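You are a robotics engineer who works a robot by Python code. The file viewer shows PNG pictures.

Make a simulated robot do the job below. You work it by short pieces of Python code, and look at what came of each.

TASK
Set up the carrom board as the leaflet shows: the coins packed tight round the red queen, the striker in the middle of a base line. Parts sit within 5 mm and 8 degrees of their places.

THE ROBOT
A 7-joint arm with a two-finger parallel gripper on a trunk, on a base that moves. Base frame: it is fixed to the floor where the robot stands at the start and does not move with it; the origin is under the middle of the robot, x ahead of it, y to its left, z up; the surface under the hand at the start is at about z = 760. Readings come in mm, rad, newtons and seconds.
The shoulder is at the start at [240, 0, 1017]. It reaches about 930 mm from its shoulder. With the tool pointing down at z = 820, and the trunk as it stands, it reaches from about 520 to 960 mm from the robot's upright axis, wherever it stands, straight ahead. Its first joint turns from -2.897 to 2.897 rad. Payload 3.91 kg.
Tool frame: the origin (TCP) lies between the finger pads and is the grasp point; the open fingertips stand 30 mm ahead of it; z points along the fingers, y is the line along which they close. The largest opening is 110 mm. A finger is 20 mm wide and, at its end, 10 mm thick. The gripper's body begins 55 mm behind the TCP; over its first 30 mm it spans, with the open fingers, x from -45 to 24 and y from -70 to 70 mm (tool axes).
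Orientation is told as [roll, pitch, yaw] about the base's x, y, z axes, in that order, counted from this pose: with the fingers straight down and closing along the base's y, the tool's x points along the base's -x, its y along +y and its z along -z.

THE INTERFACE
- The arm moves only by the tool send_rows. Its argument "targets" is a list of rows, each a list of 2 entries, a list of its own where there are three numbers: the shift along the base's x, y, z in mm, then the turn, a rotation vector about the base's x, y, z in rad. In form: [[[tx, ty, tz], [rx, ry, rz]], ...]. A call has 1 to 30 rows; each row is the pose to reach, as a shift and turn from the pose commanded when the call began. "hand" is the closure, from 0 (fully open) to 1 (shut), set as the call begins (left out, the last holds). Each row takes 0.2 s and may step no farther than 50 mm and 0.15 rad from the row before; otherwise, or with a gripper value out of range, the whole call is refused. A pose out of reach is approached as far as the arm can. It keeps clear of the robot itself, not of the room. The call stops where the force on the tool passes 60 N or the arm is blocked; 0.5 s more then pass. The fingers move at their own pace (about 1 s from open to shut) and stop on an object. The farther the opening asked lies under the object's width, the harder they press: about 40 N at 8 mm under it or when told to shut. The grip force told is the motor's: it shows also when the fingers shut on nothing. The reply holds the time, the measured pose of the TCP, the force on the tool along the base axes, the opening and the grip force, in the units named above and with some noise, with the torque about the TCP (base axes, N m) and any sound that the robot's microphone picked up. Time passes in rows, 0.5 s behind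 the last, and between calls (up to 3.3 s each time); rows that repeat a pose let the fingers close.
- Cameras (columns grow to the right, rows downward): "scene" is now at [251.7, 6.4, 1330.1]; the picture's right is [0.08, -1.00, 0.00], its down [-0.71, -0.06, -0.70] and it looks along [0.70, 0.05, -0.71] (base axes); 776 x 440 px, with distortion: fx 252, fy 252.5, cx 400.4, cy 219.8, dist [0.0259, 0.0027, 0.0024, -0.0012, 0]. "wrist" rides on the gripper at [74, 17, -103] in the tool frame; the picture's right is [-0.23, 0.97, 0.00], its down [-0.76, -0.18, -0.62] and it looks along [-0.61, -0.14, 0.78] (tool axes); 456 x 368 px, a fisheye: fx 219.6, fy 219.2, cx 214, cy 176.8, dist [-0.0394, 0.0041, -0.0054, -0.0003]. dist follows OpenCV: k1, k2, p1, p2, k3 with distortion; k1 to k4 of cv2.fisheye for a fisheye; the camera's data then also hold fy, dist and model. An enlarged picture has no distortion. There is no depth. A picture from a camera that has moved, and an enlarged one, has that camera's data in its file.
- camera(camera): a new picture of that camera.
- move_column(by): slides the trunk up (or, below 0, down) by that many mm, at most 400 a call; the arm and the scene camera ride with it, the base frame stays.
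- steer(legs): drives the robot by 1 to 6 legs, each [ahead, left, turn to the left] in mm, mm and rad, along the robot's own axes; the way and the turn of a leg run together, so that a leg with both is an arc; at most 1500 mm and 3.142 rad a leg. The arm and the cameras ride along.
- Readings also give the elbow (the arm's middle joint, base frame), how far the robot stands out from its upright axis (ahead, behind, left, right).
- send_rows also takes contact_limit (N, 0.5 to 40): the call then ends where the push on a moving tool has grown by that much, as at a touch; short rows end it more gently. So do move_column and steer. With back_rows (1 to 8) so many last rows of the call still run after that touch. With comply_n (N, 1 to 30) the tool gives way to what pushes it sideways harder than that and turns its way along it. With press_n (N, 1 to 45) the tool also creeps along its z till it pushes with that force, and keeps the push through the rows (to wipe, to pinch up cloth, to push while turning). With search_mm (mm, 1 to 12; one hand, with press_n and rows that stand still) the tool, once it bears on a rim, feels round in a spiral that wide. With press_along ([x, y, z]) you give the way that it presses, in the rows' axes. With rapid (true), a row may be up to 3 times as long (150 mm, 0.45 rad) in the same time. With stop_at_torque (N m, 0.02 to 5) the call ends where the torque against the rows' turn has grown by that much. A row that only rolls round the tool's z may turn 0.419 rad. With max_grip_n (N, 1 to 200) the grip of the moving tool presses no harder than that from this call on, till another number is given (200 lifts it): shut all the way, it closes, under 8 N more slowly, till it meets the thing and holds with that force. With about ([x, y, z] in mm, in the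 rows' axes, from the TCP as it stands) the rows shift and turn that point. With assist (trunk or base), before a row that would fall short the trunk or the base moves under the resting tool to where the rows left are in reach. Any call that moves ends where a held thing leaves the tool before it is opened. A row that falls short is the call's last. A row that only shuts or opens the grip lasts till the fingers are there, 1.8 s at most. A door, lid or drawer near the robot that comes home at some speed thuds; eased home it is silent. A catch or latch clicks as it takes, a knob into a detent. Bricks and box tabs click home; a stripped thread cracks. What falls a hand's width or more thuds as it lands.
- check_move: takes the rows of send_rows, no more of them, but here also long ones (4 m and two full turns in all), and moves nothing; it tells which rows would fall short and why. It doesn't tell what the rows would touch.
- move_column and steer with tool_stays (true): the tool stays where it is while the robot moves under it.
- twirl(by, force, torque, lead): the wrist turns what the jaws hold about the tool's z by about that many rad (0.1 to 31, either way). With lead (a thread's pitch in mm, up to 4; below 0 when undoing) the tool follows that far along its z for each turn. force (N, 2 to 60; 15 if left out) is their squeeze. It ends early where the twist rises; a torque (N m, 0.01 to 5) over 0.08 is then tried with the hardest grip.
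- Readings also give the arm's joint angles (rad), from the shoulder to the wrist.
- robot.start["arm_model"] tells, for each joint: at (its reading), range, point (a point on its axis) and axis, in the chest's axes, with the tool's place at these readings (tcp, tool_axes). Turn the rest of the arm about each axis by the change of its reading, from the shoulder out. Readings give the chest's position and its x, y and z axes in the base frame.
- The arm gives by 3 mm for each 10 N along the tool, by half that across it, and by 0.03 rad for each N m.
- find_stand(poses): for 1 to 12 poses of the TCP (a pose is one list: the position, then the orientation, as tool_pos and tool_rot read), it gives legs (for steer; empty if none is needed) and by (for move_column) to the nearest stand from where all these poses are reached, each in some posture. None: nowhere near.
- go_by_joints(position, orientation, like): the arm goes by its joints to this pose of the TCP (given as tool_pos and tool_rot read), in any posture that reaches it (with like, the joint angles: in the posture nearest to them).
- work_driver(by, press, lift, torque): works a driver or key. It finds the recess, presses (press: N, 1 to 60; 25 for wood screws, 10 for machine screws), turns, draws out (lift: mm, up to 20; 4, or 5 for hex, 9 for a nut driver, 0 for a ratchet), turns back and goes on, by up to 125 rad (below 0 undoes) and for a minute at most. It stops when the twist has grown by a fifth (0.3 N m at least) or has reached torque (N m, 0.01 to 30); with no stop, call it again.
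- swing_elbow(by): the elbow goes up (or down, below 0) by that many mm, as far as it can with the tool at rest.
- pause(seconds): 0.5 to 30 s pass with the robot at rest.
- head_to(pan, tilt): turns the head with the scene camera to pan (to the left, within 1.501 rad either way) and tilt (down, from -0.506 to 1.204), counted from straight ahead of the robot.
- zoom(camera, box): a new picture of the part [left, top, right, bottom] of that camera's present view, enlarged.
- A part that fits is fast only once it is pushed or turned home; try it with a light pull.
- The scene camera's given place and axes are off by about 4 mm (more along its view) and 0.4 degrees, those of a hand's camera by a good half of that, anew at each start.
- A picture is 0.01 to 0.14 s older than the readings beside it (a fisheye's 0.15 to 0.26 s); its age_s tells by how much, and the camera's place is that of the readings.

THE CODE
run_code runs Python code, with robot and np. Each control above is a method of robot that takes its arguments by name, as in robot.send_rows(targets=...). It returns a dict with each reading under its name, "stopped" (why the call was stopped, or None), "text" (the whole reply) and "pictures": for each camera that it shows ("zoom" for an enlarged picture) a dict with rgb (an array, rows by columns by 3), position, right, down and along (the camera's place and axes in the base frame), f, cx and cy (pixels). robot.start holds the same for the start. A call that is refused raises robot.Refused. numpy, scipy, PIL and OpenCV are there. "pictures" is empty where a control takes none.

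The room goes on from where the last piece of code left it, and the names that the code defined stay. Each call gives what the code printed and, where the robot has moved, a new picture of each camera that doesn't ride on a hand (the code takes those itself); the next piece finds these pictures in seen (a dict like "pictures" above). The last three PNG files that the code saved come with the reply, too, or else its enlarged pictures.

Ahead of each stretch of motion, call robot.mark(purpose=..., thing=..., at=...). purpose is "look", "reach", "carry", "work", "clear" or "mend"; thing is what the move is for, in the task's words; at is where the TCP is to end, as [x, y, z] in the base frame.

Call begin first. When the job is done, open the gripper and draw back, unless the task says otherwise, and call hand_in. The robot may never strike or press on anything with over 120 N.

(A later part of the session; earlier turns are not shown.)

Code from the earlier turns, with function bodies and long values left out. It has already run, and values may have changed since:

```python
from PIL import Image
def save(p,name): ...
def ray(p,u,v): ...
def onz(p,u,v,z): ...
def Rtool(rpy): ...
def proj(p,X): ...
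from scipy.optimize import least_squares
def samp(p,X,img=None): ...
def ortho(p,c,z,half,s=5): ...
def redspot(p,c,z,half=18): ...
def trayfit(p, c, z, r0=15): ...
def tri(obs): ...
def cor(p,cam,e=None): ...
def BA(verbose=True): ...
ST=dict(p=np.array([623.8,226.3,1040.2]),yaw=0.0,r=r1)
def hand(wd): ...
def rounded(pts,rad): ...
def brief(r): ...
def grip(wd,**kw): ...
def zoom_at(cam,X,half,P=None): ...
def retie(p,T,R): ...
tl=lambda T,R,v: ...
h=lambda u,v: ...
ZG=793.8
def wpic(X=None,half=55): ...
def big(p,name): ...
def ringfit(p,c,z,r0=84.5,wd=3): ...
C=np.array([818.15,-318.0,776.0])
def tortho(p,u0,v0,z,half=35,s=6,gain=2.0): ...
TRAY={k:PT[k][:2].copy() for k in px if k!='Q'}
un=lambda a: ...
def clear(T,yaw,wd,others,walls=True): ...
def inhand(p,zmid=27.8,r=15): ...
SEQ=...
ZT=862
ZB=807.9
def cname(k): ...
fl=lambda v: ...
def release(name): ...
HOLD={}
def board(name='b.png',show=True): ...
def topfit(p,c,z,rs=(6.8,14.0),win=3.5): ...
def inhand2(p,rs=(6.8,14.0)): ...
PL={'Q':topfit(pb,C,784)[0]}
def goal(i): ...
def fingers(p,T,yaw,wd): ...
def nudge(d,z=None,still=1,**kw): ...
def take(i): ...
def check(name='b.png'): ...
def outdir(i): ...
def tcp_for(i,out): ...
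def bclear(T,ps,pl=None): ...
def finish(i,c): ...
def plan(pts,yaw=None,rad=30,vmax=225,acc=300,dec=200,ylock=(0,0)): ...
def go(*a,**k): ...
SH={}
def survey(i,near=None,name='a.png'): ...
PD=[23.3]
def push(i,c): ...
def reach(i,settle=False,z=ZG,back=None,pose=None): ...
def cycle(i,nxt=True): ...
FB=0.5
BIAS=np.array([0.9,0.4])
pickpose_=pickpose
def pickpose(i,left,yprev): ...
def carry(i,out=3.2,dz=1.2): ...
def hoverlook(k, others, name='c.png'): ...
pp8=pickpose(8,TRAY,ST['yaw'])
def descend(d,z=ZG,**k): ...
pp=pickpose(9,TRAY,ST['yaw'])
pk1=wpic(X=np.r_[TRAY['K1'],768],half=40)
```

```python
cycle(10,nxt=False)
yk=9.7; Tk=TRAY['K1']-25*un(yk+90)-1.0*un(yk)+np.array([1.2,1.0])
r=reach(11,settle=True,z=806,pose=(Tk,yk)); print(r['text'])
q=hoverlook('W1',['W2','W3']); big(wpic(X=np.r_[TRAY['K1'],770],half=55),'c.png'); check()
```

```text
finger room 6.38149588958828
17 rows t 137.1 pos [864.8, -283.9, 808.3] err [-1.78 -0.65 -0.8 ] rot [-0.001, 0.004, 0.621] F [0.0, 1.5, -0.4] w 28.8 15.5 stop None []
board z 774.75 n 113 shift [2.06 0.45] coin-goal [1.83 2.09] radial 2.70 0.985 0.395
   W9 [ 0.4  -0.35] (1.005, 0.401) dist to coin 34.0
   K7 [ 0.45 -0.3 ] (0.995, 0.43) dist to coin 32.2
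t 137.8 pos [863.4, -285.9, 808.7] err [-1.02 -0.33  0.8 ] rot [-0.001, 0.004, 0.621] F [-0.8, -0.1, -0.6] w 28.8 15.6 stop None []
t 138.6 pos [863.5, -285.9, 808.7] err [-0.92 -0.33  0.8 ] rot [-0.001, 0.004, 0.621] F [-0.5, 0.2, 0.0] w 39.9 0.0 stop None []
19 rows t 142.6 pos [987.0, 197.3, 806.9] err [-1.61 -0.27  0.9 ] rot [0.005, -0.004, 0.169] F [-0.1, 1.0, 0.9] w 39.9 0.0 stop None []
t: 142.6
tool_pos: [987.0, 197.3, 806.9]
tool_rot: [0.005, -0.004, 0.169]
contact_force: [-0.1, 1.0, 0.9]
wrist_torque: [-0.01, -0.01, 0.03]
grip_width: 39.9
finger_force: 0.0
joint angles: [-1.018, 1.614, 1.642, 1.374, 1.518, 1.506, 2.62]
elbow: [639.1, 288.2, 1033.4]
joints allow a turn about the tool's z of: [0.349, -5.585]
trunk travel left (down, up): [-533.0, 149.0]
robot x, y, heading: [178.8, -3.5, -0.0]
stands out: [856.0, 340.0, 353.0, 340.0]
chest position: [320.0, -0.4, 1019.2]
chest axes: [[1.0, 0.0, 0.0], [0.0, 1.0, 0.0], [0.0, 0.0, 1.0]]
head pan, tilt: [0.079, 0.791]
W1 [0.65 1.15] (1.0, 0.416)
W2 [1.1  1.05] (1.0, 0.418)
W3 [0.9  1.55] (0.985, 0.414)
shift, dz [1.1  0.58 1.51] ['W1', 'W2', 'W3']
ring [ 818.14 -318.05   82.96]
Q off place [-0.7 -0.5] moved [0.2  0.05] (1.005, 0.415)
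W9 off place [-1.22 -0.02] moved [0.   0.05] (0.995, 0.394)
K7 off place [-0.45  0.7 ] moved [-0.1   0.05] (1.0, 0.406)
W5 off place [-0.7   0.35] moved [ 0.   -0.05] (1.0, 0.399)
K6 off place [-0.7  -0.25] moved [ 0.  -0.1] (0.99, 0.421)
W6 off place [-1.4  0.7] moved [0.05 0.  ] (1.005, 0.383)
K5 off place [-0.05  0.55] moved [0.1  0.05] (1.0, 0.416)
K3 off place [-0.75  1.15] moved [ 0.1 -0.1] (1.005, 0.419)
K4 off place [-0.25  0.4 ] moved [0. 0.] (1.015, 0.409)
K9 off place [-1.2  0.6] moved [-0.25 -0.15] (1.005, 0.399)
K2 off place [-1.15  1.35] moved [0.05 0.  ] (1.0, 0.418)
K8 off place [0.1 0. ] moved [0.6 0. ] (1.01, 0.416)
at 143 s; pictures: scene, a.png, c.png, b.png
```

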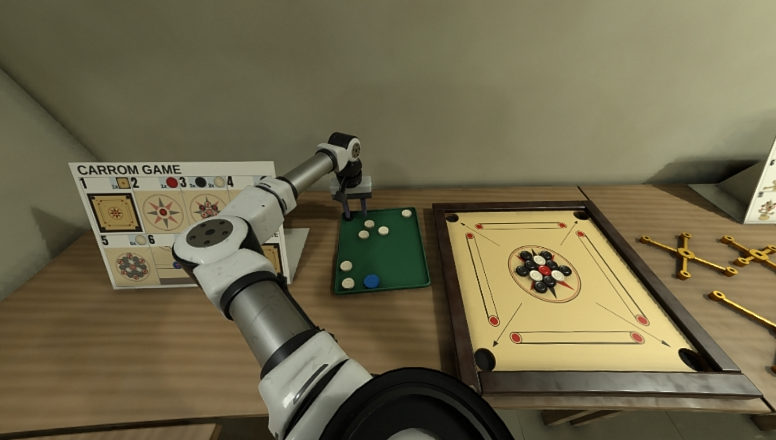

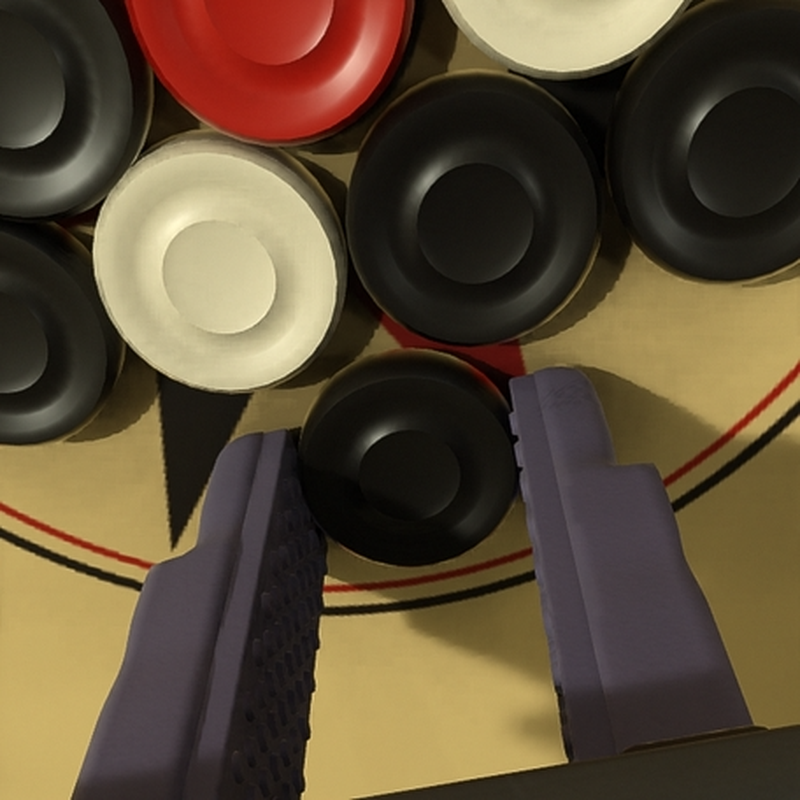

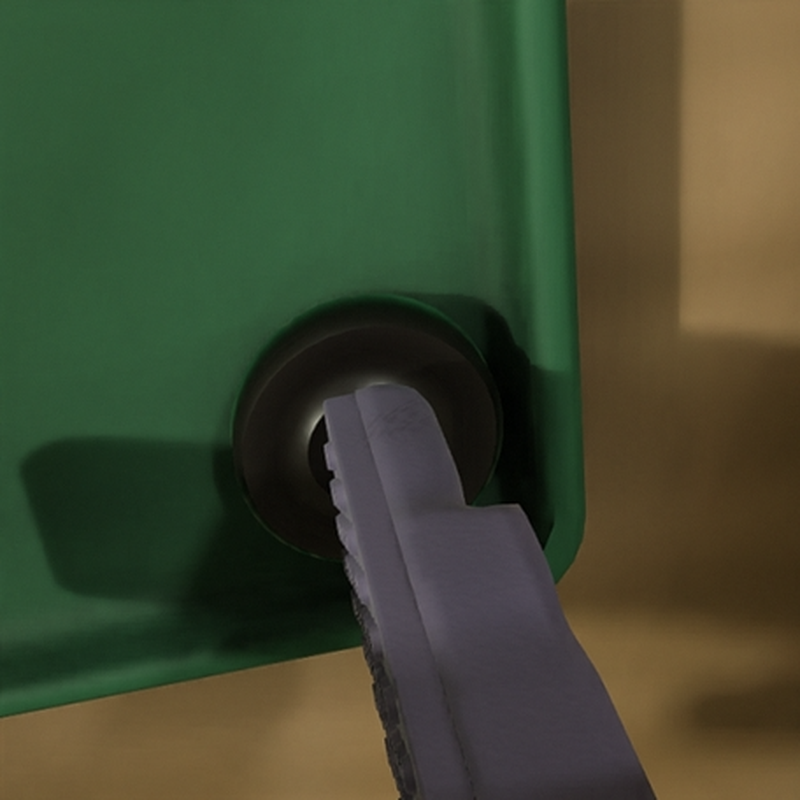

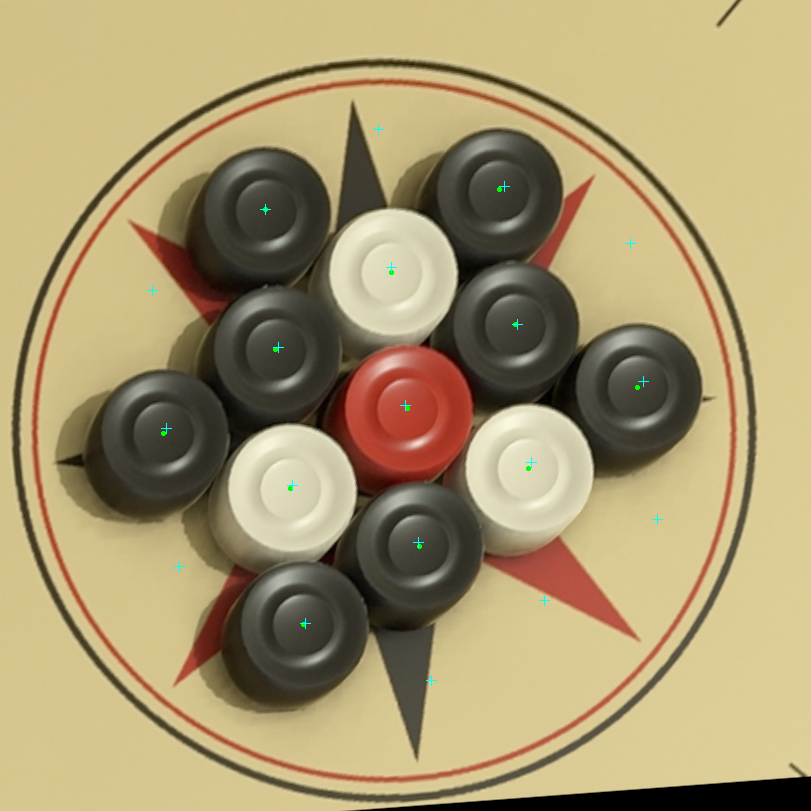

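```python
rows=[[[0,0,-d],[0,0,0]] for d in (2.5,4.3,5.4,6.3,7.1,7.9,8.6)]
r=robot.send_rows(targets=rows,contact_limit=2.5); print(r['stopped'],r['tool_pos'],r['contact_force'],r['wrist_torque'])
assert r['stopped']
ST['p']=np.r_[ST['p'][:2],r['tool_pos'][2]-0.3]; p=ST['p'].copy()
D=-18*un(yk+90)-4*un(yk)
robot.mark(purpose='work',thing='black coin',at=fl([p[0]+D[0],p[1]+D[1],p[2]-1]))
rows=[[[float(D[0]*f),float(D[1]*f),-1.1],[0,0,0]] for f in (0,0.12,0.36,0.64,0.88,1,1)]
r=robot.send_rows(targets=rows); ST['p']=p+[D[0],D[1],-1.1]; brief(r)
big(wpic(X=np.r_[TRAY['K1']+D,770],half=55),'c.png')
S=robot.camera(camera='scene')['pictures']['scene']; pt=zoom_at('scene',np.r_[TRAY['K1']+D,770],30,cor(S,'scene')); save(pt,'a.png')
for k in ('W1','W2'): print(k,topfit(cor(wpic(X=np.r_[TRAY[k],768],half=35),'wrist'),TRAY[k],770,win=4)[0]-TRAY[k])
```

```text
stopped in row 5: the force on the tool changed by as much as was asked; the commanded pose now lies on the row's line, as far along as the tool got [987.2, 197.7, 801.6] [-0.2, -0.6, -0.5] [0.01, 0.02, -0.02]
t 145.7 pos [986.2, 178.0, 802.2] err [-1.5  -1.15  2.  ] rot [0.008, -0.004, 0.17] F [-1.1, 0.4, 1.9] w 39.8 0.6 stop None []
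W1 [0.7 0.6]
W2 [1.2  0.45]
at 146 s; pictures: scene, c.png, a.png
```

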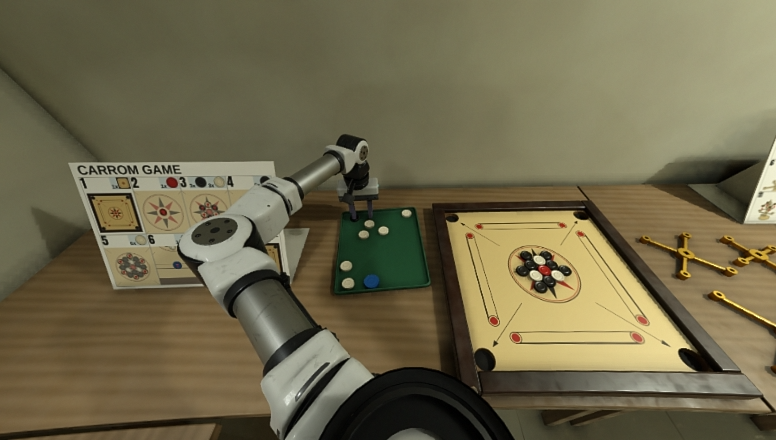

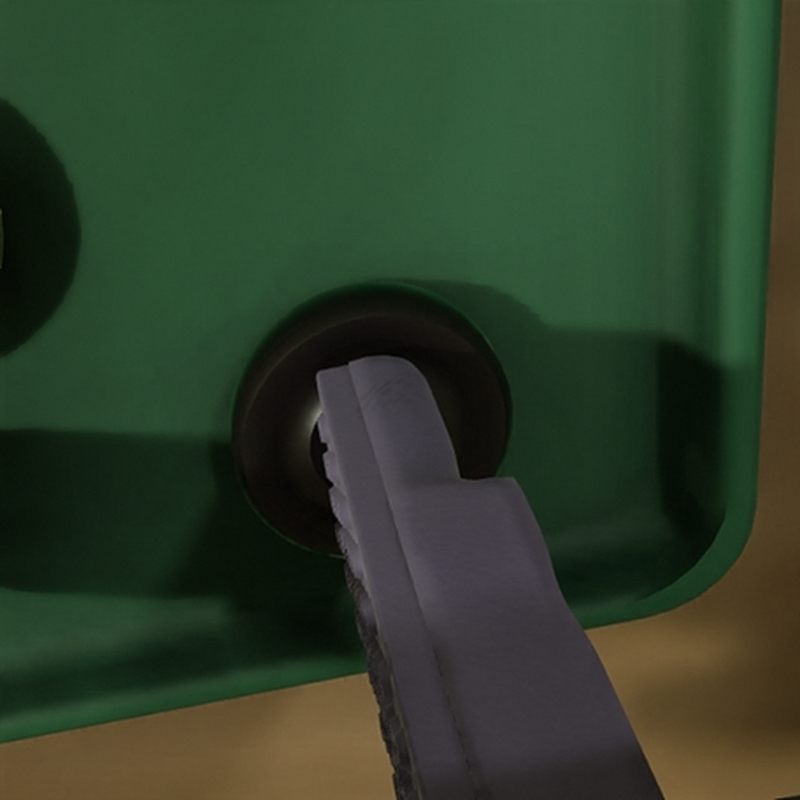

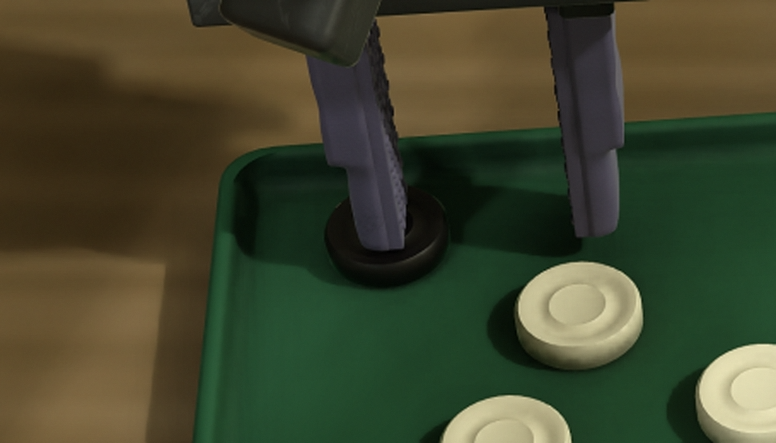

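```python
pw=cor(wpic(X=np.r_[TRAY['K1']+D,770],half=40),'wrist'); t=topfit(pw,TRAY['K1']+D,770,win=4); b=trayfit(pw,TRAY['K1']+D,766); print(t,b,TRAY['K1']+D)
ck=t[0]; assert np.linalg.norm(ck-(TRAY['K1']+D))<3.5
TRAY['K1']=ck-[0.9,0.5]
T=ck-2.7*un(yk); p=ST['p'].copy(); print(clear(T-[0.9,0.5],yk,40,{k:v for k,v in TRAY.items() if k!='K1'}))
robot.mark(purpose='reach',thing='black coin',at=fl([T[0],T[1],ZG]))
r=go([[p[0],p[1],811],[T[0],T[1],811],[T[0],T[1],ZG]],rad=[(5,9),(9,6)],vmax=50,acc=200,dec=110); assert r['contact_force'][2]<4
take(11); big(HOLD['pic'],'c.png')
```

```text
(array([980.77, 203.37]), 1.03, 0.286) (array([983.67, 204.27, 766.  ]), np.float64(14.674092756862724), np.float64(1.0599169144372749), np.float64(0.14721840060810987)) [983.27 202.97]
5.360635747440455
7 rows t 147.4 pos [977.7, 204.0, 794.5] err [-0.41  1.09  0.7 ] rot [0.002, -0.005, 0.169] F [-0.2, 0.3, 1.6] w 39.6 0.1 stop None []
t 148.5 pos [977.6, 203.9, 794.7] err [-0.51  0.99  0.9 ] rot [0.002, -0.005, 0.169] F [-0.3, 0.4, -0.8] w 28.6 15.7 stop None []
in hand [ 5.61 -0.15] 0.98 0.379 (np.float64(6.6000000000005485), np.float64(30.800000000000438))
at 149 s; pictures: scene, c.png
```

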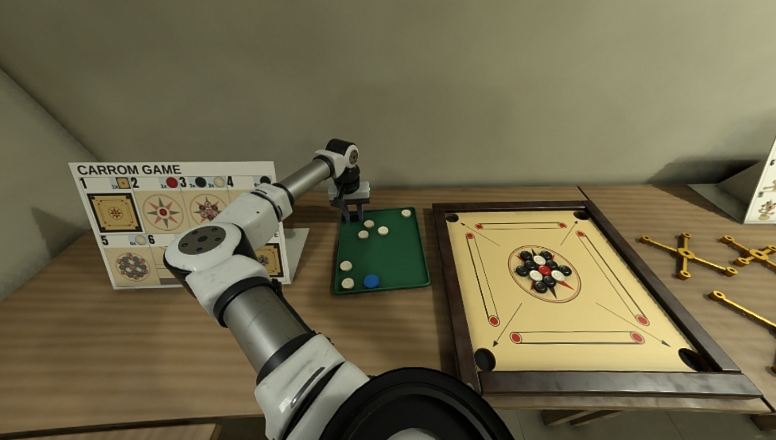

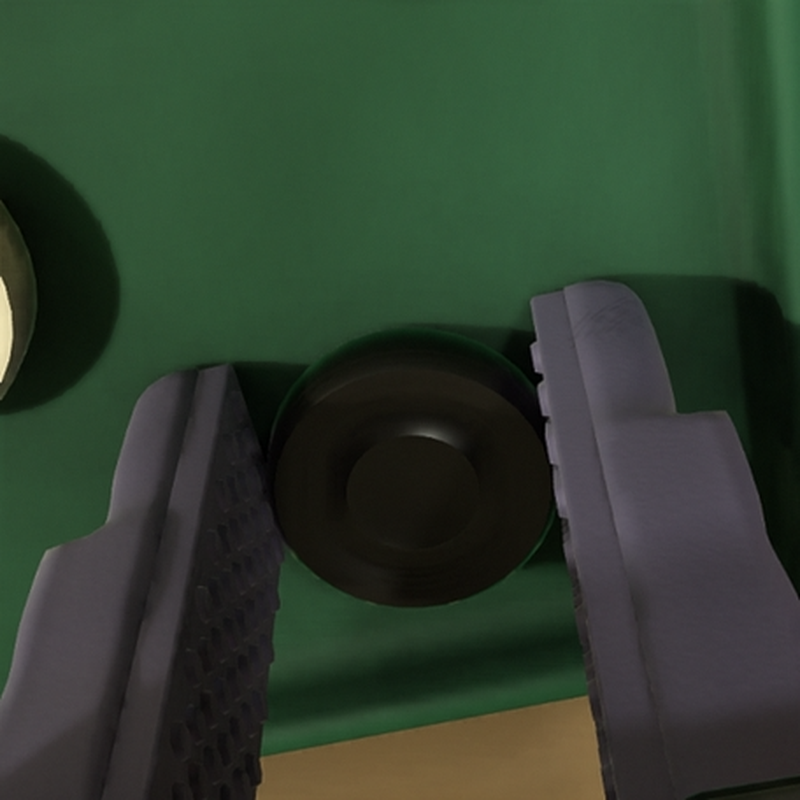

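```python
BIAS=np.array([0.9,0.7])
cycle(11)
```

```text
finger room 10.160951037844956
22 rows t 153.0 pos [766.1, -352.9, 810.1] err [-2.19  0.11  1.  ] rot [-0.003, 0.003, 0.619] F [-0.4, -0.1, 0.4] w 28.6 15.6 stop None []
board z 773.32 n 121 shift [1.84 0.65] coin-goal [-3.42 -1.5 ] radial 3.66 0.975 0.351
   K6 [-0.05  0.05] (1.0, 0.157) dist to coin 33.4
   W6 [-0.1  -0.15] (0.98, 0.37) dist to coin 33.5
t 153.6 pos [771.0, -352.1, 807.6] err [-1.04 -0.83 -0.3 ] rot [-0.003, 0.003, 0.619] F [0.4, -0.1, 1.1] w 28.6 16.2 stop None []
t 154.3 pos [769.9, -351.5, 808.8] err [-2.14 -0.23  0.9 ] rot [-0.003, 0.003, 0.619] F [0.0, 0.7, 0.0] w 39.9 0.2 stop None []
pick W7 (array([803.73, 184.92]), np.float64(115.5), np.float64(0.0), np.float64(5.0)) aim offset 3.5
19 rows t 158.4 pos [803.0, 185.1, 793.2] err [-1.63 -0.52 -0.6 ] rot [0.004, -0.001, 2.02] F [-0.2, 0.5, 0.5] w 39.9 0.0 stop None []
t 159.6 pos [803.0, 185.1, 793.3] err [-1.63 -0.52 -0.5 ] rot [0.003, 0.001, 2.02] F [0.2, -0.3, 0.1] w 29.0 15.4 stop None []
in hand [ 4.27 -0.1 ] 0.99 0.419 (np.float64(4.750000000000522), np.float64(33.70000000000048))
ring [ 818.15 -318.1    82.97]
Q off place [-0.5 -0.4] moved [0.2 0.1] (1.01, 0.419)
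W9 off place [-1.17 -0.07] moved [ 0.05 -0.05] (0.995, 0.399)
K7 off place [-0.35  0.8 ] moved [0.1 0.1] (1.005, 0.407)
W5 off place [-0.75  0.3 ] moved [-0.05 -0.05] (0.995, 0.4)
K6 off place [-0.75 -0.15] moved [-0.05  0.1 ] (0.995, 0.418)
W6 off place [-0.85  0.7 ] moved [0.55 0.  ] (1.0, 0.387)
K5 off place [-0.1  0.5] moved [-0.05 -0.05] (0.99, 0.419)
K3 off place [-0.7  1.1] moved [ 0.05 -0.05] (1.01, 0.417)
K4 off place [-0.4  0.7] moved [-0.15  0.3 ] (1.005, 0.413)
K9 off place [-1.15  0.6 ] moved [0.05 0.  ] (1.005, 0.396)
K2 off place [-1.1   1.35] moved [0.05 0.  ] (1.0, 0.419)
K8 off place [-0.05 -0.1 ] moved [-0.15 -0.1 ] (1.0, 0.412)
K1 off place [0.25 0.05] moved [0.75 0.05] (0.995, 0.423)
at 160 s; pictures: scene, a.png, c.png, b.png
```

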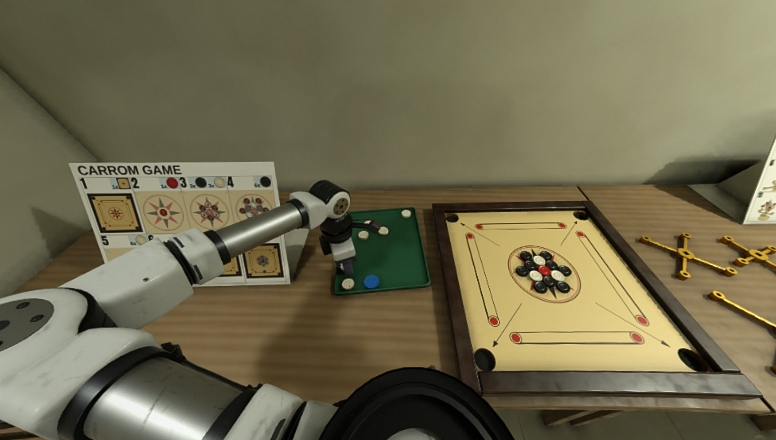

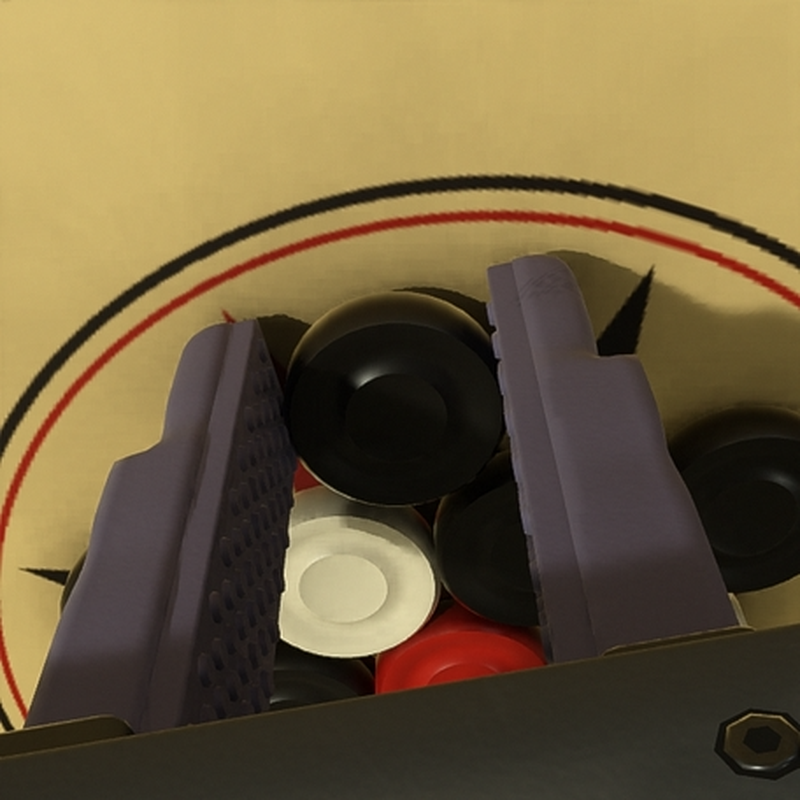

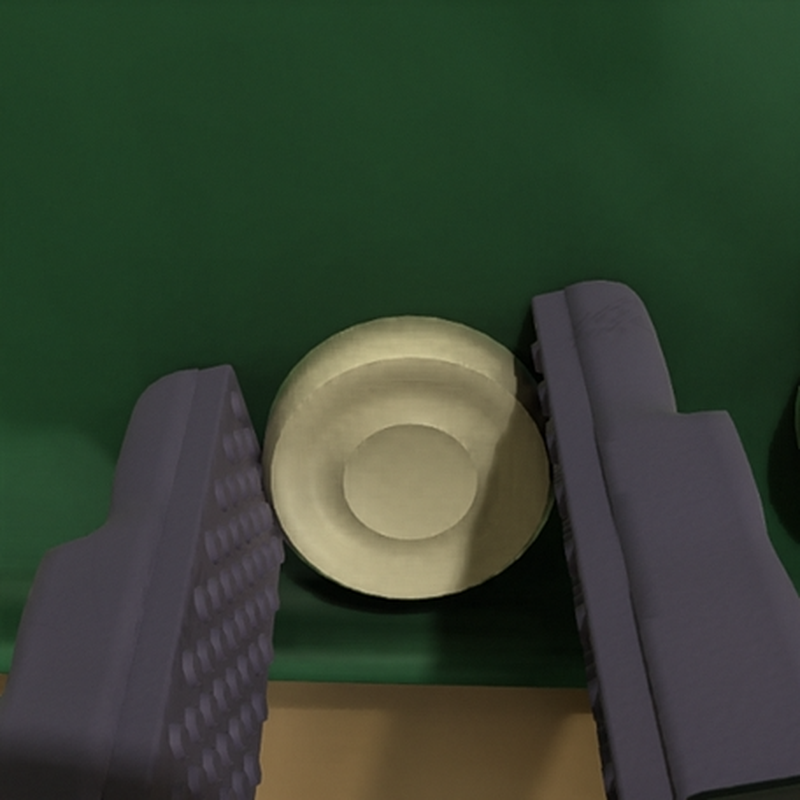

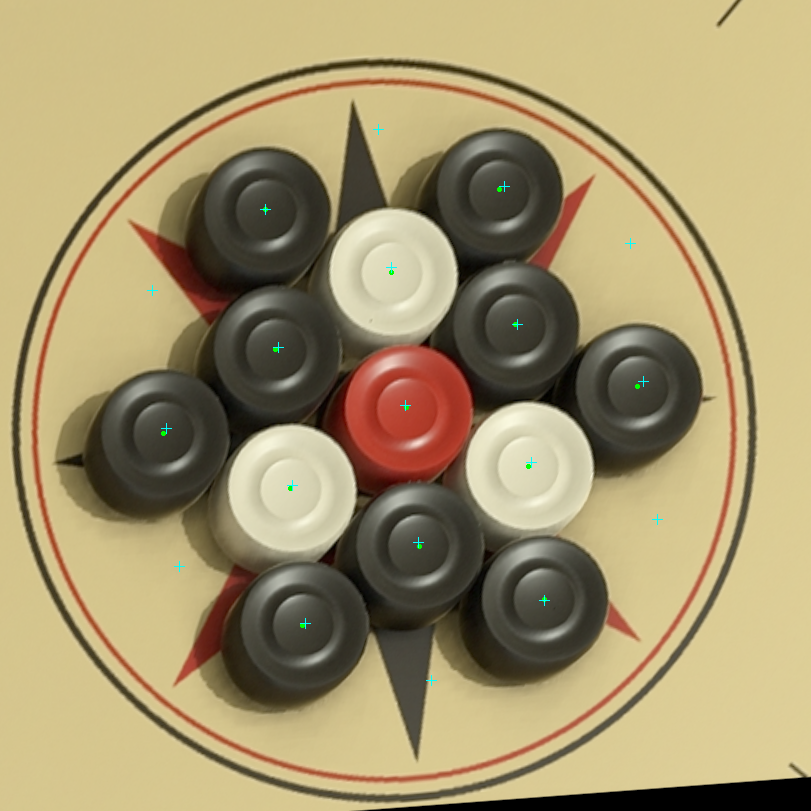

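```python
def take(i):
    r=grip(0,max_grip_n=18); p=wpic(); o,k,sc=inhand2(p); HOLD.update(o=o,pic=p); TRAY.pop(SEQ[i][0]); print('in hand',o,k,sc,inhand(p))
    assert 28<r['grip_width']<29.6 and abs(o[1])<0.8 and abs(o[0]-inhand(p)[0]+.45)<1.2
    return r
def push(i,c):
    o=outdir(i); sh=SH['sh']; k=SEQ[i][0]
    release(cname(k))
    Tb_=goal(i)+sh+((c-goal(i))@o+26.5)*o; Te=goal(i)+sh+PD[0]*o
    robot.mark(purpose='reach',thing=cname(k),at=fl([Tb_[0],Tb_[1],ZB]))
    go([[Tb_[0],Tb_[1],ZB]],vmax=70,acc=300,dec=250)
    robot.mark(purpose='work',thing=cname(k),at=fl([Te[0],Te[1],ZB]))
    rows,X,_=plan([[Te[0],Te[1],ZB]],vmax=22,acc=100,dec=40); rows=[[[0,0,0],[0,0,0]]]+rows
    r=robot.send_rows(targets=rows,hand=hand(15.5),max_grip_n=200); ST.update(p=X,r=r); brief(r); PL[k]=goal(i)
def corner(i):
    out=13.3-abs(HOLD['o'][0])
    carry(i,out=out,dz=0); c,zb=survey(i); assert SH['n']>60 and np.linalg.norm(SH['sh'])<3.5 and SH['sc']>0.28
    push(i,c)
corner(12)
pp=board(show=False); t=topfit(pp,goal(12),784); print(t[0]-goal(12),(t[0]-goal(12))@outdir(12),t[1:])
im,X=ortho(pp,C,784,90,4.5); Image.fromarray(np.clip(255*(im/255)**.7,0,255).astype(np.uint8)).save('b.png')
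if abs((t[0]-goal(12))@outdir(12))<1.2: reach(13,back=outdir(12)); take(13); check()
```

```text
finger room 4.725630567465707
21 rows t 163.9 pos [861.9, -377.6, 808.6] err [0.2  0.31 0.7 ] rot [0.0, 0.0, 2.194] F [0.4, -0.5, -0.1] w 29.0 15.4 stop None []
board z 773.48 n 101 shift [0.28 1.43] coin-goal [ 5.44 -7.78] radial 9.49 0.995 0.348
   K5 [ 0.6 -0.8] (0.975, 0.418) dist to coin 39.5
   K3 [-1.8  0.5] (1.01, 0.203) dist to coin 37.8
   K2 [-1.4   1.85] (0.955, 0.155) dist to coin 38.9
t 164.7 pos [861.9, -377.7, 808.6] err [0.2  0.21 0.7 ] rot [0.0, 0.0, 2.194] F [-0.7, 0.2, 0.0] w 39.5 0.1 stop None []
3 rows t 165.8 pos [873.5, -396.7, 808.5] err [-1.15 -0.71  0.6 ] rot [0.0, -0.002, 2.194] F [0.4, 0.8, 0.0] w 39.5 0.1 stop None []
t 167.8 pos [865.5, -385.0, 808.3] err [-1.77  0.66  0.4 ] rot [0.0, 0.0, 2.194] F [0.6, 0.0, 0.2] w 15.8 0.0 stop None []
ring [ 818.05 -318.03   83.01]
[-0.8   0.55] -0.9124995600618669 (0.995, 0.295)
pick W2 (array([912.48, 164.45]), np.float64(125.5), np.float64(0.0), np.float64(5.0)) aim offset -3.5
20 rows t 172.3 pos [910.8, 165.6, 793.9] err [-2.58  0.45  0.1 ] rot [0.0, 0.0, 2.194] F [-0.5, -1.2, 0.2] w 39.9 0.1 stop None []
t 173.6 pos [910.9, 165.7, 794.2] err [-2.48  0.55  0.4 ] rot [0.0, 0.0, 2.194] F [0.9, -0.4, 0.3] w 28.5 15.6 stop None []
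in hand [-2.97 -0.03] 0.99 0.411 (np.float64(-2.649999999999583), np.float64(33.10000000000047))
ring [ 818.06 -318.06   83.02]
Q off place [-0.55 -0.4 ] moved [-0.05  0.  ] (1.01, 0.422)
W9 off place [-1.17 -0.07] moved [0. 0.] (0.995, 0.395)
K7 off place [-0.4   0.75] moved [-0.05 -0.05] (1.0, 0.411)
W5 off place [-0.75  0.4 ] moved [0.  0.1] (1.0, 0.399)
K6 off place [-0.5  0.3] moved [0.25 0.45] (1.0, 0.42)
W6 off place [-1.   0.7] moved [-0.15  0.  ] (1.015, 0.389)
K5 off place [0.05 0.6 ] moved [0.15 0.1 ] (1.0, 0.415)
K3 off place [-0.75  1.2 ] moved [-0.05  0.1 ] (1.0, 0.421)
K4 off place [-0.35  0.5 ] moved [ 0.05 -0.2 ] (1.01, 0.415)
K9 off place [-1.1  0.6] moved [0.05 0.  ] (1.01, 0.393)
K2 off place [-1.15  1.3 ] moved [-0.05 -0.05] (0.995, 0.415)
K8 off place [ 0.2  -0.05] moved [0.25 0.05] (1.015, 0.415)
K1 off place [0.25 0.05] moved [0. 0.] (1.0, 0.42)
W7 off place [-1.35  0.55] moved [-0.85  0.55] (1.01, 0.384)
at 174 s; pictures: scene, a.png, b.png
```

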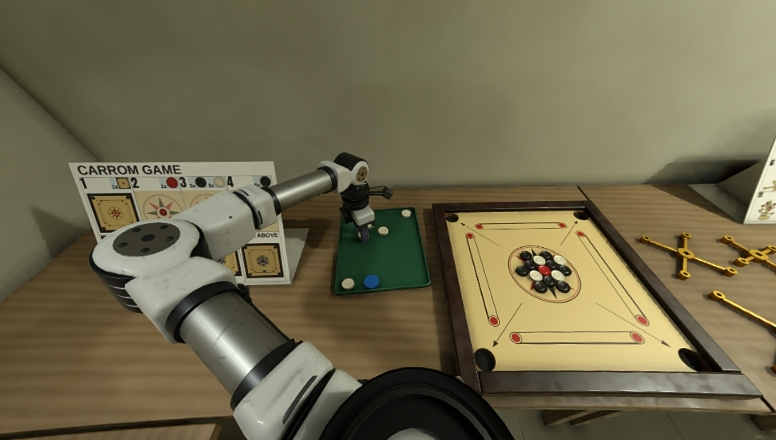

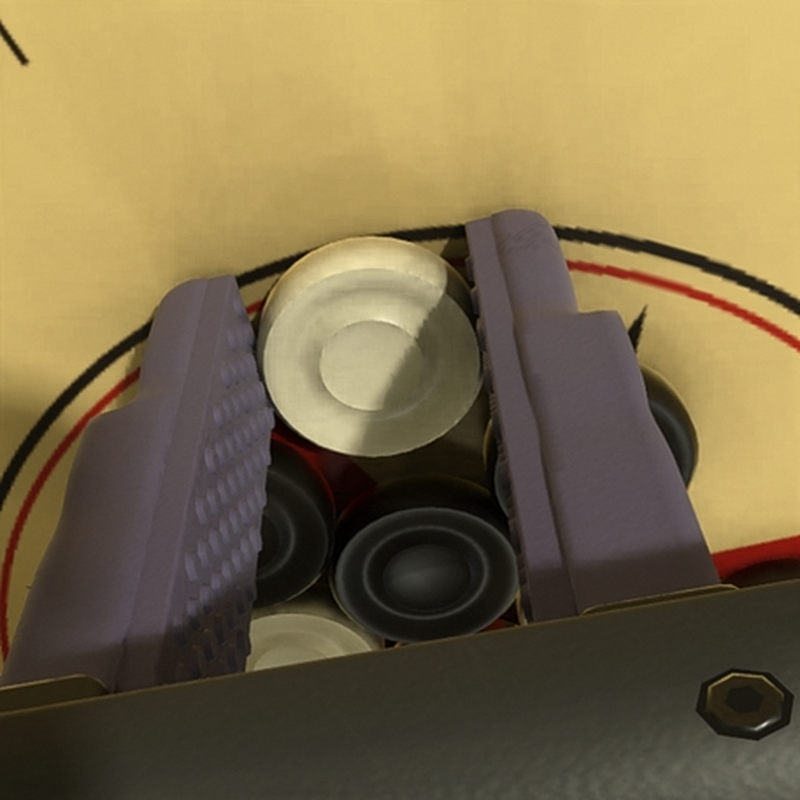

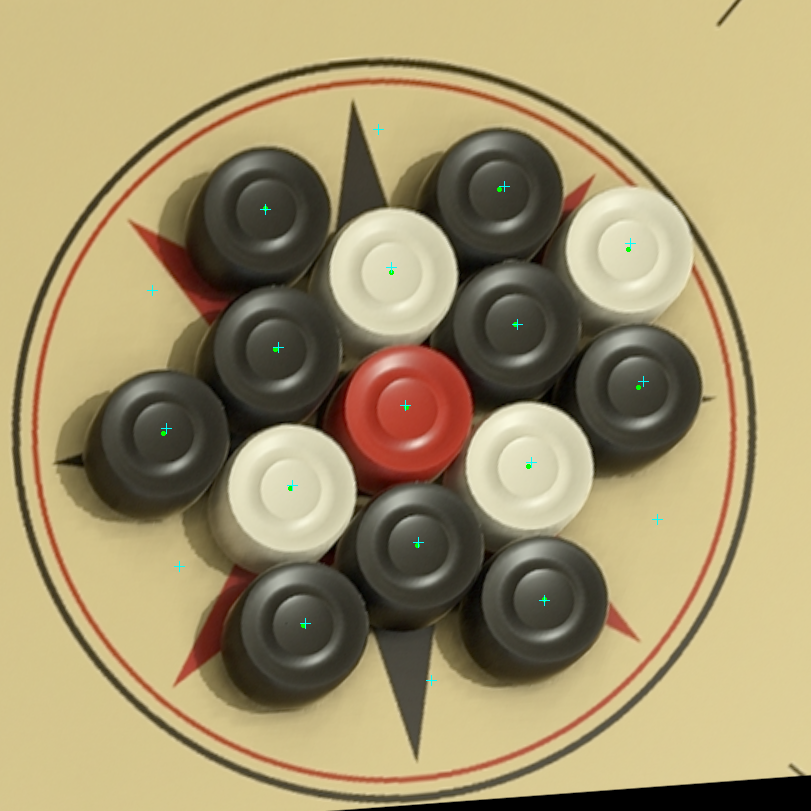

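```python
def afterpush(i):
    if outdir(i)@un(SEQ[i][3])>0:
        c,zb=survey(i,near=goal(i),name='c.png'); e=c-goal(i); sc=SH['sc']
    else:
        pp=board(show=False); t=topfit(pp,goal(i),784); e=t[0]-goal(i); sc=t[2]
        im,X=ortho(pp,C,784,90,4.5); Image.fromarray(np.clip(255*(im/255)**.7,0,255).astype(np.uint8)).save('b.png')
        c,zb=survey(i,near=goal(i),name='c.png')
    print('after push',e,e@outdir(i),sc,'tcp to goal',(ST['p'][:2]-SH['sh']-goal(i))@outdir(i)); return e@outdir(i)
corner(13); e=afterpush(13)
if abs(e)<1.2: reach(14,back=outdir(13)); take(14); check()
```

```text
finger room 2.849139134095065
18 rows t 177.3 pos [773.3, -256.1, 808.2] err [-1.41 -0.14  0.3 ] rot [0.0, 0.0, 2.194] F [0.5, 0.8, 1.0] w 28.5 15.5 stop None []
board z 773.38 n 91 shift [0.77 0.85] coin-goal [-6.03  8.45] radial 10.38 0.985 0.364
   W5 [ 0.3  -0.25] (1.0, 0.4) dist to coin 41.1
   K4 [0.4  0.25] (0.995, 0.419) dist to coin 36.3
   K9 [ 0.55 -0.05] (1.0, 0.423) dist to coin 37.0
t 178.1 pos [773.3, -256.1, 808.2] err [-1.41 -0.14  0.3 ] rot [0.0, 0.0, 2.194] F [-0.2, -0.4, 0.2] w 39.7 0.0 stop None []
3 rows t 179.1 pos [759.8, -237.6, 808.6] err [-1.39 -0.59  0.7 ] rot [0.0, 0.0, 2.194] F [0.5, -0.1, 0.6] w 39.7 0.0 stop None []
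t 181.0 pos [768.6, -249.1, 808.0] err [-0.48 -1.04  0.1 ] rot [0.0, 0.0, 2.194] F [0.9, -1.3, 0.1] w 15.6 0.0 stop None []
board z 775.46 n 99 shift [ 1.15 -0.79] coin-goal [-1.25  2.7 ] radial 2.92 0.98 0.375
   W5 [ 0.35 -0.25] (1.005, 0.399) dist to coin 33.7
   K4 [0.45 0.05] (0.995, 0.421) dist to coin 32.1
   K9 [ 0.6  -0.15] (0.995, 0.408) dist to coin 31.9
after push [-1.25  2.7 ] 2.9237020812975376 0.375 tcp to goal 24.854093720357685
at 181 s; pictures: scene, a.png, c.png
```

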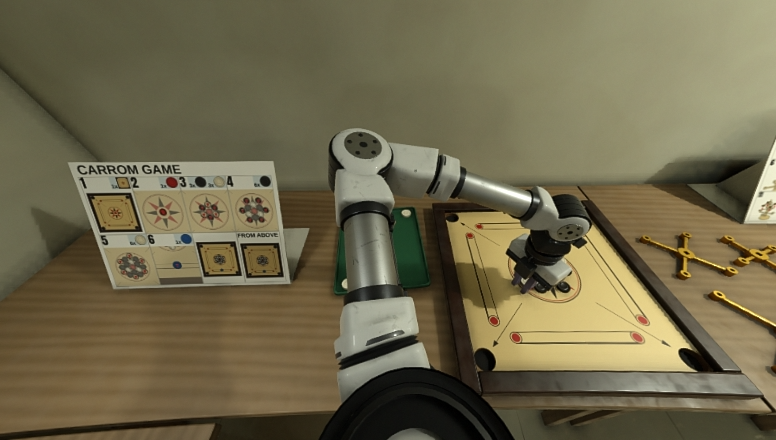

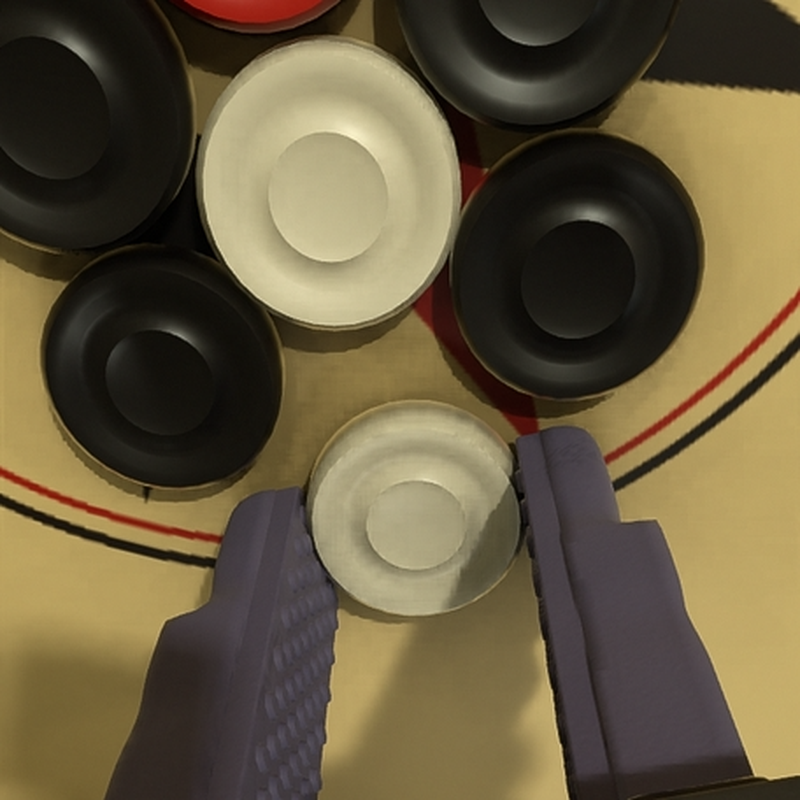

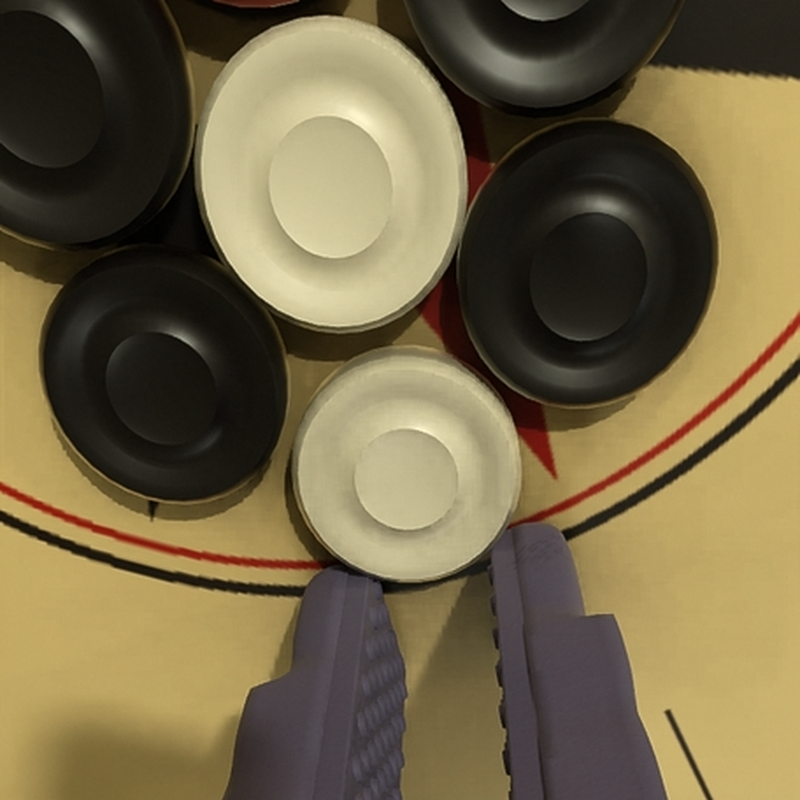

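```python
nudge(-1.6*outdir(13),still=1); e=afterpush(13)
if abs(e)<1.2: reach(14,back=outdir(13)); take(14); check()
```

```text
t 181.7 pos [769.2, -248.9, 807.3] err [-0.81  0.46 -0.6 ] rot [0.0, 0.0, 2.194] F [0.0, -0.3, 0.6] w 15.6 0.0 stop None []
board z 775.70 n 98 shift [1.44 0.19] coin-goal [-0.5  0.5] radial 0.70 0.985 0.376
   W5 [ 0.25 -0.2 ] (1.005, 0.401) dist to coin 31.3
   K4 [0.4  0.15] (0.99, 0.42) dist to coin 30.2
   K9 [ 0.5 -0.1] (0.995, 0.412) dist to coin 31.2
after push [-0.5  0.5] 0.6974702486974937 0.376 tcp to goal 22.620727294504437
pick W1 (array([957.79, 148.97]), np.float64(65.5), np.float64(0.0), np.float64(5.0)) aim offset 3.5
17 rows t 185.5 pos [957.8, 151.5, 794.3] err [-0.89  1.83  0.5 ] rot [-0.004, 0.0, 1.141] F [-0.1, -0.3, -0.4] w 39.6 0.0 stop None []
t 186.6 pos [957.7, 151.5, 794.3] err [-0.99  1.83  0.5 ] rot [-0.004, 0.0, 1.141] F [0.1, 0.0, 0.7] w 28.7 15.6 stop None []
in hand [ 3.13 -0.  ] 0.99 0.416 (np.float64(3.5000000000005045), np.float64(33.400000000000475))
ring [ 818.17 -318.1    82.97]
Q off place [-0.55 -0.4 ] moved [0. 0.] (1.015, 0.42)
W9 off place [-1.22 -0.07] moved [-0.05  0.  ] (0.995, 0.395)
K7 off place [-0.45  0.7 ] moved [-0.05 -0.05] (1.0, 0.408)
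W5 off place [-0.7   0.35] moved [ 0.05 -0.05] (0.995, 0.4)
K6 off place [-0.45  0.2 ] moved [ 0.05 -0.1 ] (1.005, 0.413)
W6 off place [-0.9  0.7] moved [0.1 0. ] (1.01, 0.386)
K5 off place [0.1  0.55] moved [ 0.05 -0.05] (1.0, 0.413)
K3 off place [-0.75  1.2 ] moved [0. 0.] (1.0, 0.419)
K4 off place [-0.5  0.4] moved [-0.15 -0.1 ] (1.01, 0.412)
K9 off place [-0.9  0.7] moved [0.2 0.1] (1.01, 0.407)
K2 off place [-1.1  1.3] moved [0.05 0.  ] (1.0, 0.414)
K8 off place [ 0.05 -0.05] moved [-0.15  0.  ] (1.015, 0.412)
K1 off place [0.4  0.15] moved [0.15 0.1 ] (1.0, 0.422)
W7 off place [-1.35  0.55] moved [0. 0.] (1.005, 0.383)
W2 off place [-0.55  0.  ] moved [-0.05  0.  ] (0.995, 0.394)
at 187 s; pictures: scene, c.png, b.png
```

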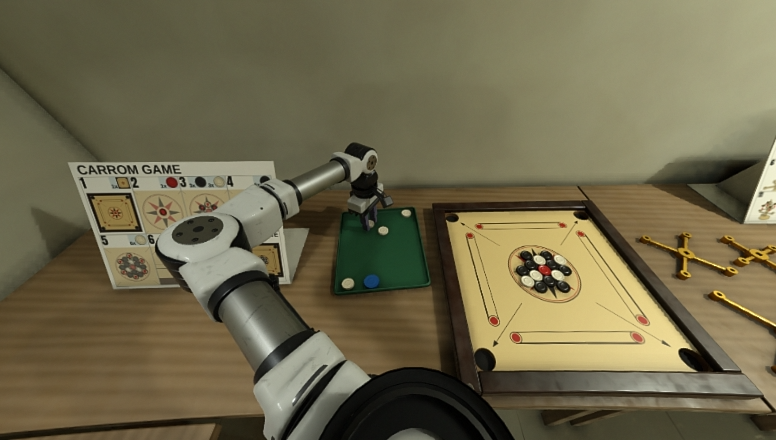

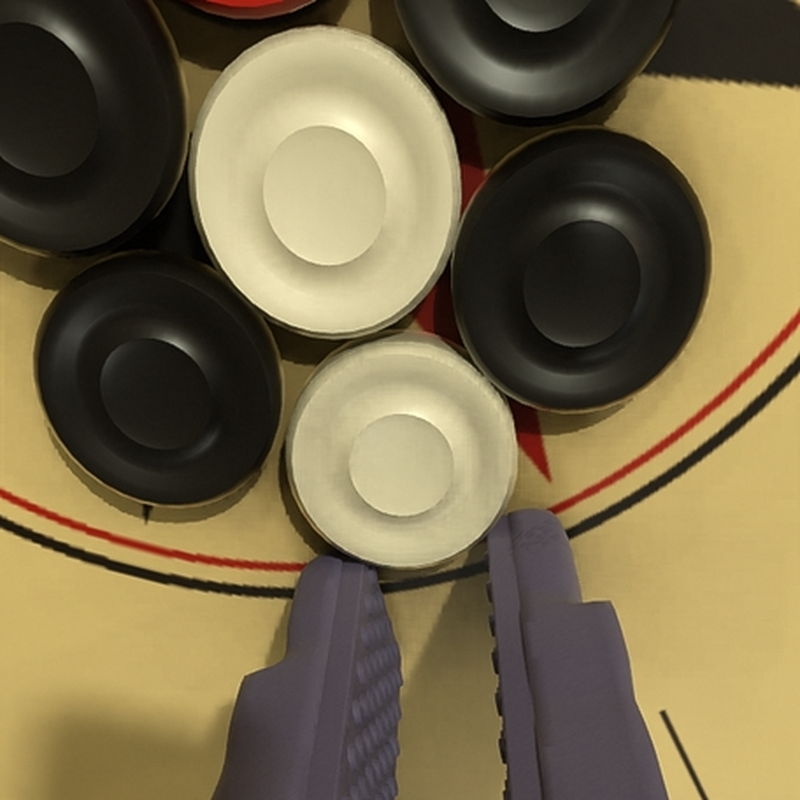

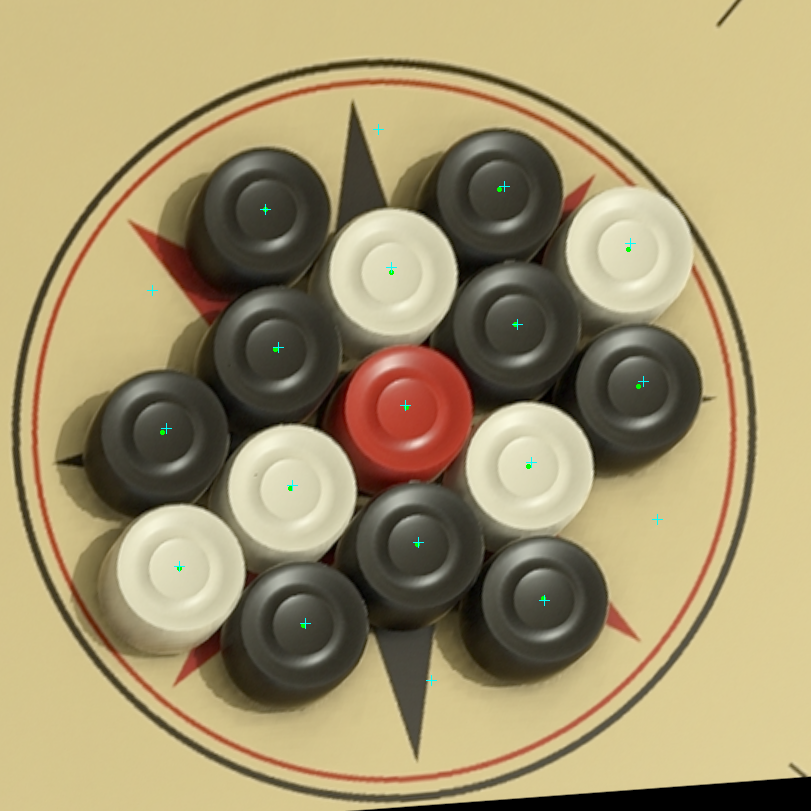

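```python
def push(i,c):
    o=outdir(i); sh=SH['sh']; k=SEQ[i][0]; pd=21.7 if o@un(SEQ[i][3])>0 else 23.1
    release(cname(k))
    Tb_=goal(i)+sh+((c-goal(i))@o+26.5)*o; Te=goal(i)+sh+pd*o
    robot.mark(purpose='reach',thing=cname(k),at=fl([Tb_[0],Tb_[1],ZB]))
    go([[Tb_[0],Tb_[1],ZB]],vmax=70,acc=300,dec=250)
    robot.mark(purpose='work',thing=cname(k),at=fl([Te[0],Te[1],ZB]))
    rows,X,_=plan([[Te[0],Te[1],ZB]],vmax=22,acc=100,dec=40); rows=[[[0,0,0],[0,0,0]]]+rows+[rows[-1]]
    r=robot.send_rows(targets=rows,hand=hand(15.5),max_grip_n=200); ST.update(p=X,r=r); brief(r); PL[k]=goal(i)
def corner(i):
    out=13.0-abs(HOLD['o'][0])
    while bclear(tcp_for(i,out),SEQ[i][3])<3.6: out+=0.25
    carry(i,out=out,dz=0); c,zb=survey(i); assert SH['n']>60 and np.linalg.norm(SH['sh'])<3.5 and SH['sc']>0.28
    push(i,c)
corner(14); e=afterpush(14)
if abs(e)<1.3: reach(15,back=outdir(14)); take(15); check()
```

```text
finger room 3.8957483909401986
21 rows t 191.0 pos [786.8, -384.9, 808.4] err [-1.05 -0.16  0.5 ] rot [0.0, -0.002, 1.143] F [-0.5, -0.7, 1.6] w 28.7 15.6 stop None []
board z 775.43 n 89 shift [1.88 0.8 ] coin-goal [-4.86 -8.73] radial 9.96 0.985 0.412
   W6 [ 0.   -0.55] (0.98, 0.278) dist to coin 40.7
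   K2 [-0.1 -0.2] (0.975, 0.188) dist to coin 37.1
   K1 [-1.8  -1.05] (0.97, 0.114) dist to coin 35.7
t 192.1 pos [786.6, -384.9, 808.3] err [-1.25 -0.16  0.4 ] rot [0.0, -0.002, 1.143] F [0.3, -0.6, 1.4] w 39.7 0.0 stop None []
3 rows t 193.2 pos [777.9, -405.6, 808.3] err [-1.02  0.85  0.4 ] rot [0.0, -0.003, 1.143] F [0.9, 0.2, -0.1] w 39.7 0.0 stop None []
t 195.5 pos [784.2, -393.4, 808.2] err [-0.25  0.89  0.3 ] rot [0.0, -0.003, 1.143] F [-0.4, -0.2, -0.3] w 15.8 0.1 stop None []
ring [ 818.17 -318.08   82.96]
board z 775.51 n 81 shift [1.73 1.06] coin-goal [0.35 0.  ] radial -0.14 1.02 0.177
   W6 [0.25 0.2 ] (1.02, 0.11) dist to coin 31.4
   K2 [-2.9   0.95] (0.955, 0.161) dist to coin 27.3
   K1 [ 0.35 -0.5 ] (1.005, 0.183) dist to coin 30.0
after push [0.35 0.55] -0.6455739093818015 0.3 tcp to goal 23.270793967263753
pick W3 (array([936.63, 108.64]), np.float64(65.5), np.float64(0.0), np.float64(5.0)) aim offset -3.5
19 rows t 199.8 pos [936.8, 109.6, 794.6] err [-0.73  0.26  0.8 ] rot [0.0, -0.003, 1.143] F [0.0, 0.2, -0.8] w 39.6 0.0 stop None []
t 201.2 pos [937.3, 109.3, 794.0] err [-0.23 -0.04  0.2 ] rot [0.0, -0.003, 1.143] F [0.2, -0.2, 0.5] w 28.8 15.5 stop None []
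in hand [-2.23  0.08] 0.995 0.424 (np.float64(-1.8999999999995723), np.float64(33.20000000000047))
ring [ 818.12 -318.06   83.  ]
Q off place [-0.6  -0.35] moved [-0.05  0.05] (1.01, 0.418)
W9 off place [-1.27 -0.07] moved [-0.05  0.  ] (0.995, 0.395)
K7 off place [-0.45  0.6 ] moved [ 0.  -0.1] (1.0, 0.404)
W5 off place [-0.75  0.3 ] moved [-0.05 -0.05] (0.995, 0.399)
K6 off place [-0.45  0.25] moved [0.   0.05] (1.0, 0.42)
W6 off place [-1.    0.65] moved [-0.1  -0.05] (0.995, 0.402)
K5 off place [0.05 0.6 ] moved [-0.05  0.05] (1.005, 0.416)
K3 off place [-0.7  1.2] moved [0.05 0.  ] (1.01, 0.418)
K4 off place [-0.45  0.4 ] moved [0.05 0.  ] (1.005, 0.412)
K9 off place [-1.05  0.6 ] moved [-0.15 -0.1 ] (1.005, 0.404)
K2 off place [-1.1   1.25] moved [ 0.   -0.05] (0.99, 0.422)
K8 off place [-0.05 -0.2 ] moved [-0.1  -0.15] (1.0, 0.416)
K1 off place [0.3  0.05] moved [-0.1 -0.1] (0.995, 0.415)
W7 off place [-1.35  0.45] moved [ 0.  -0.1] (1.005, 0.38)
W2 off place [-0.6   0.05] moved [-0.05  0.05] (1.0, 0.398)
W1 off place [-0.3  0.6] moved [0.2 0.6] (1.015, 0.386)
at 201 s; pictures: scene, a.png, c.png, b.png
```

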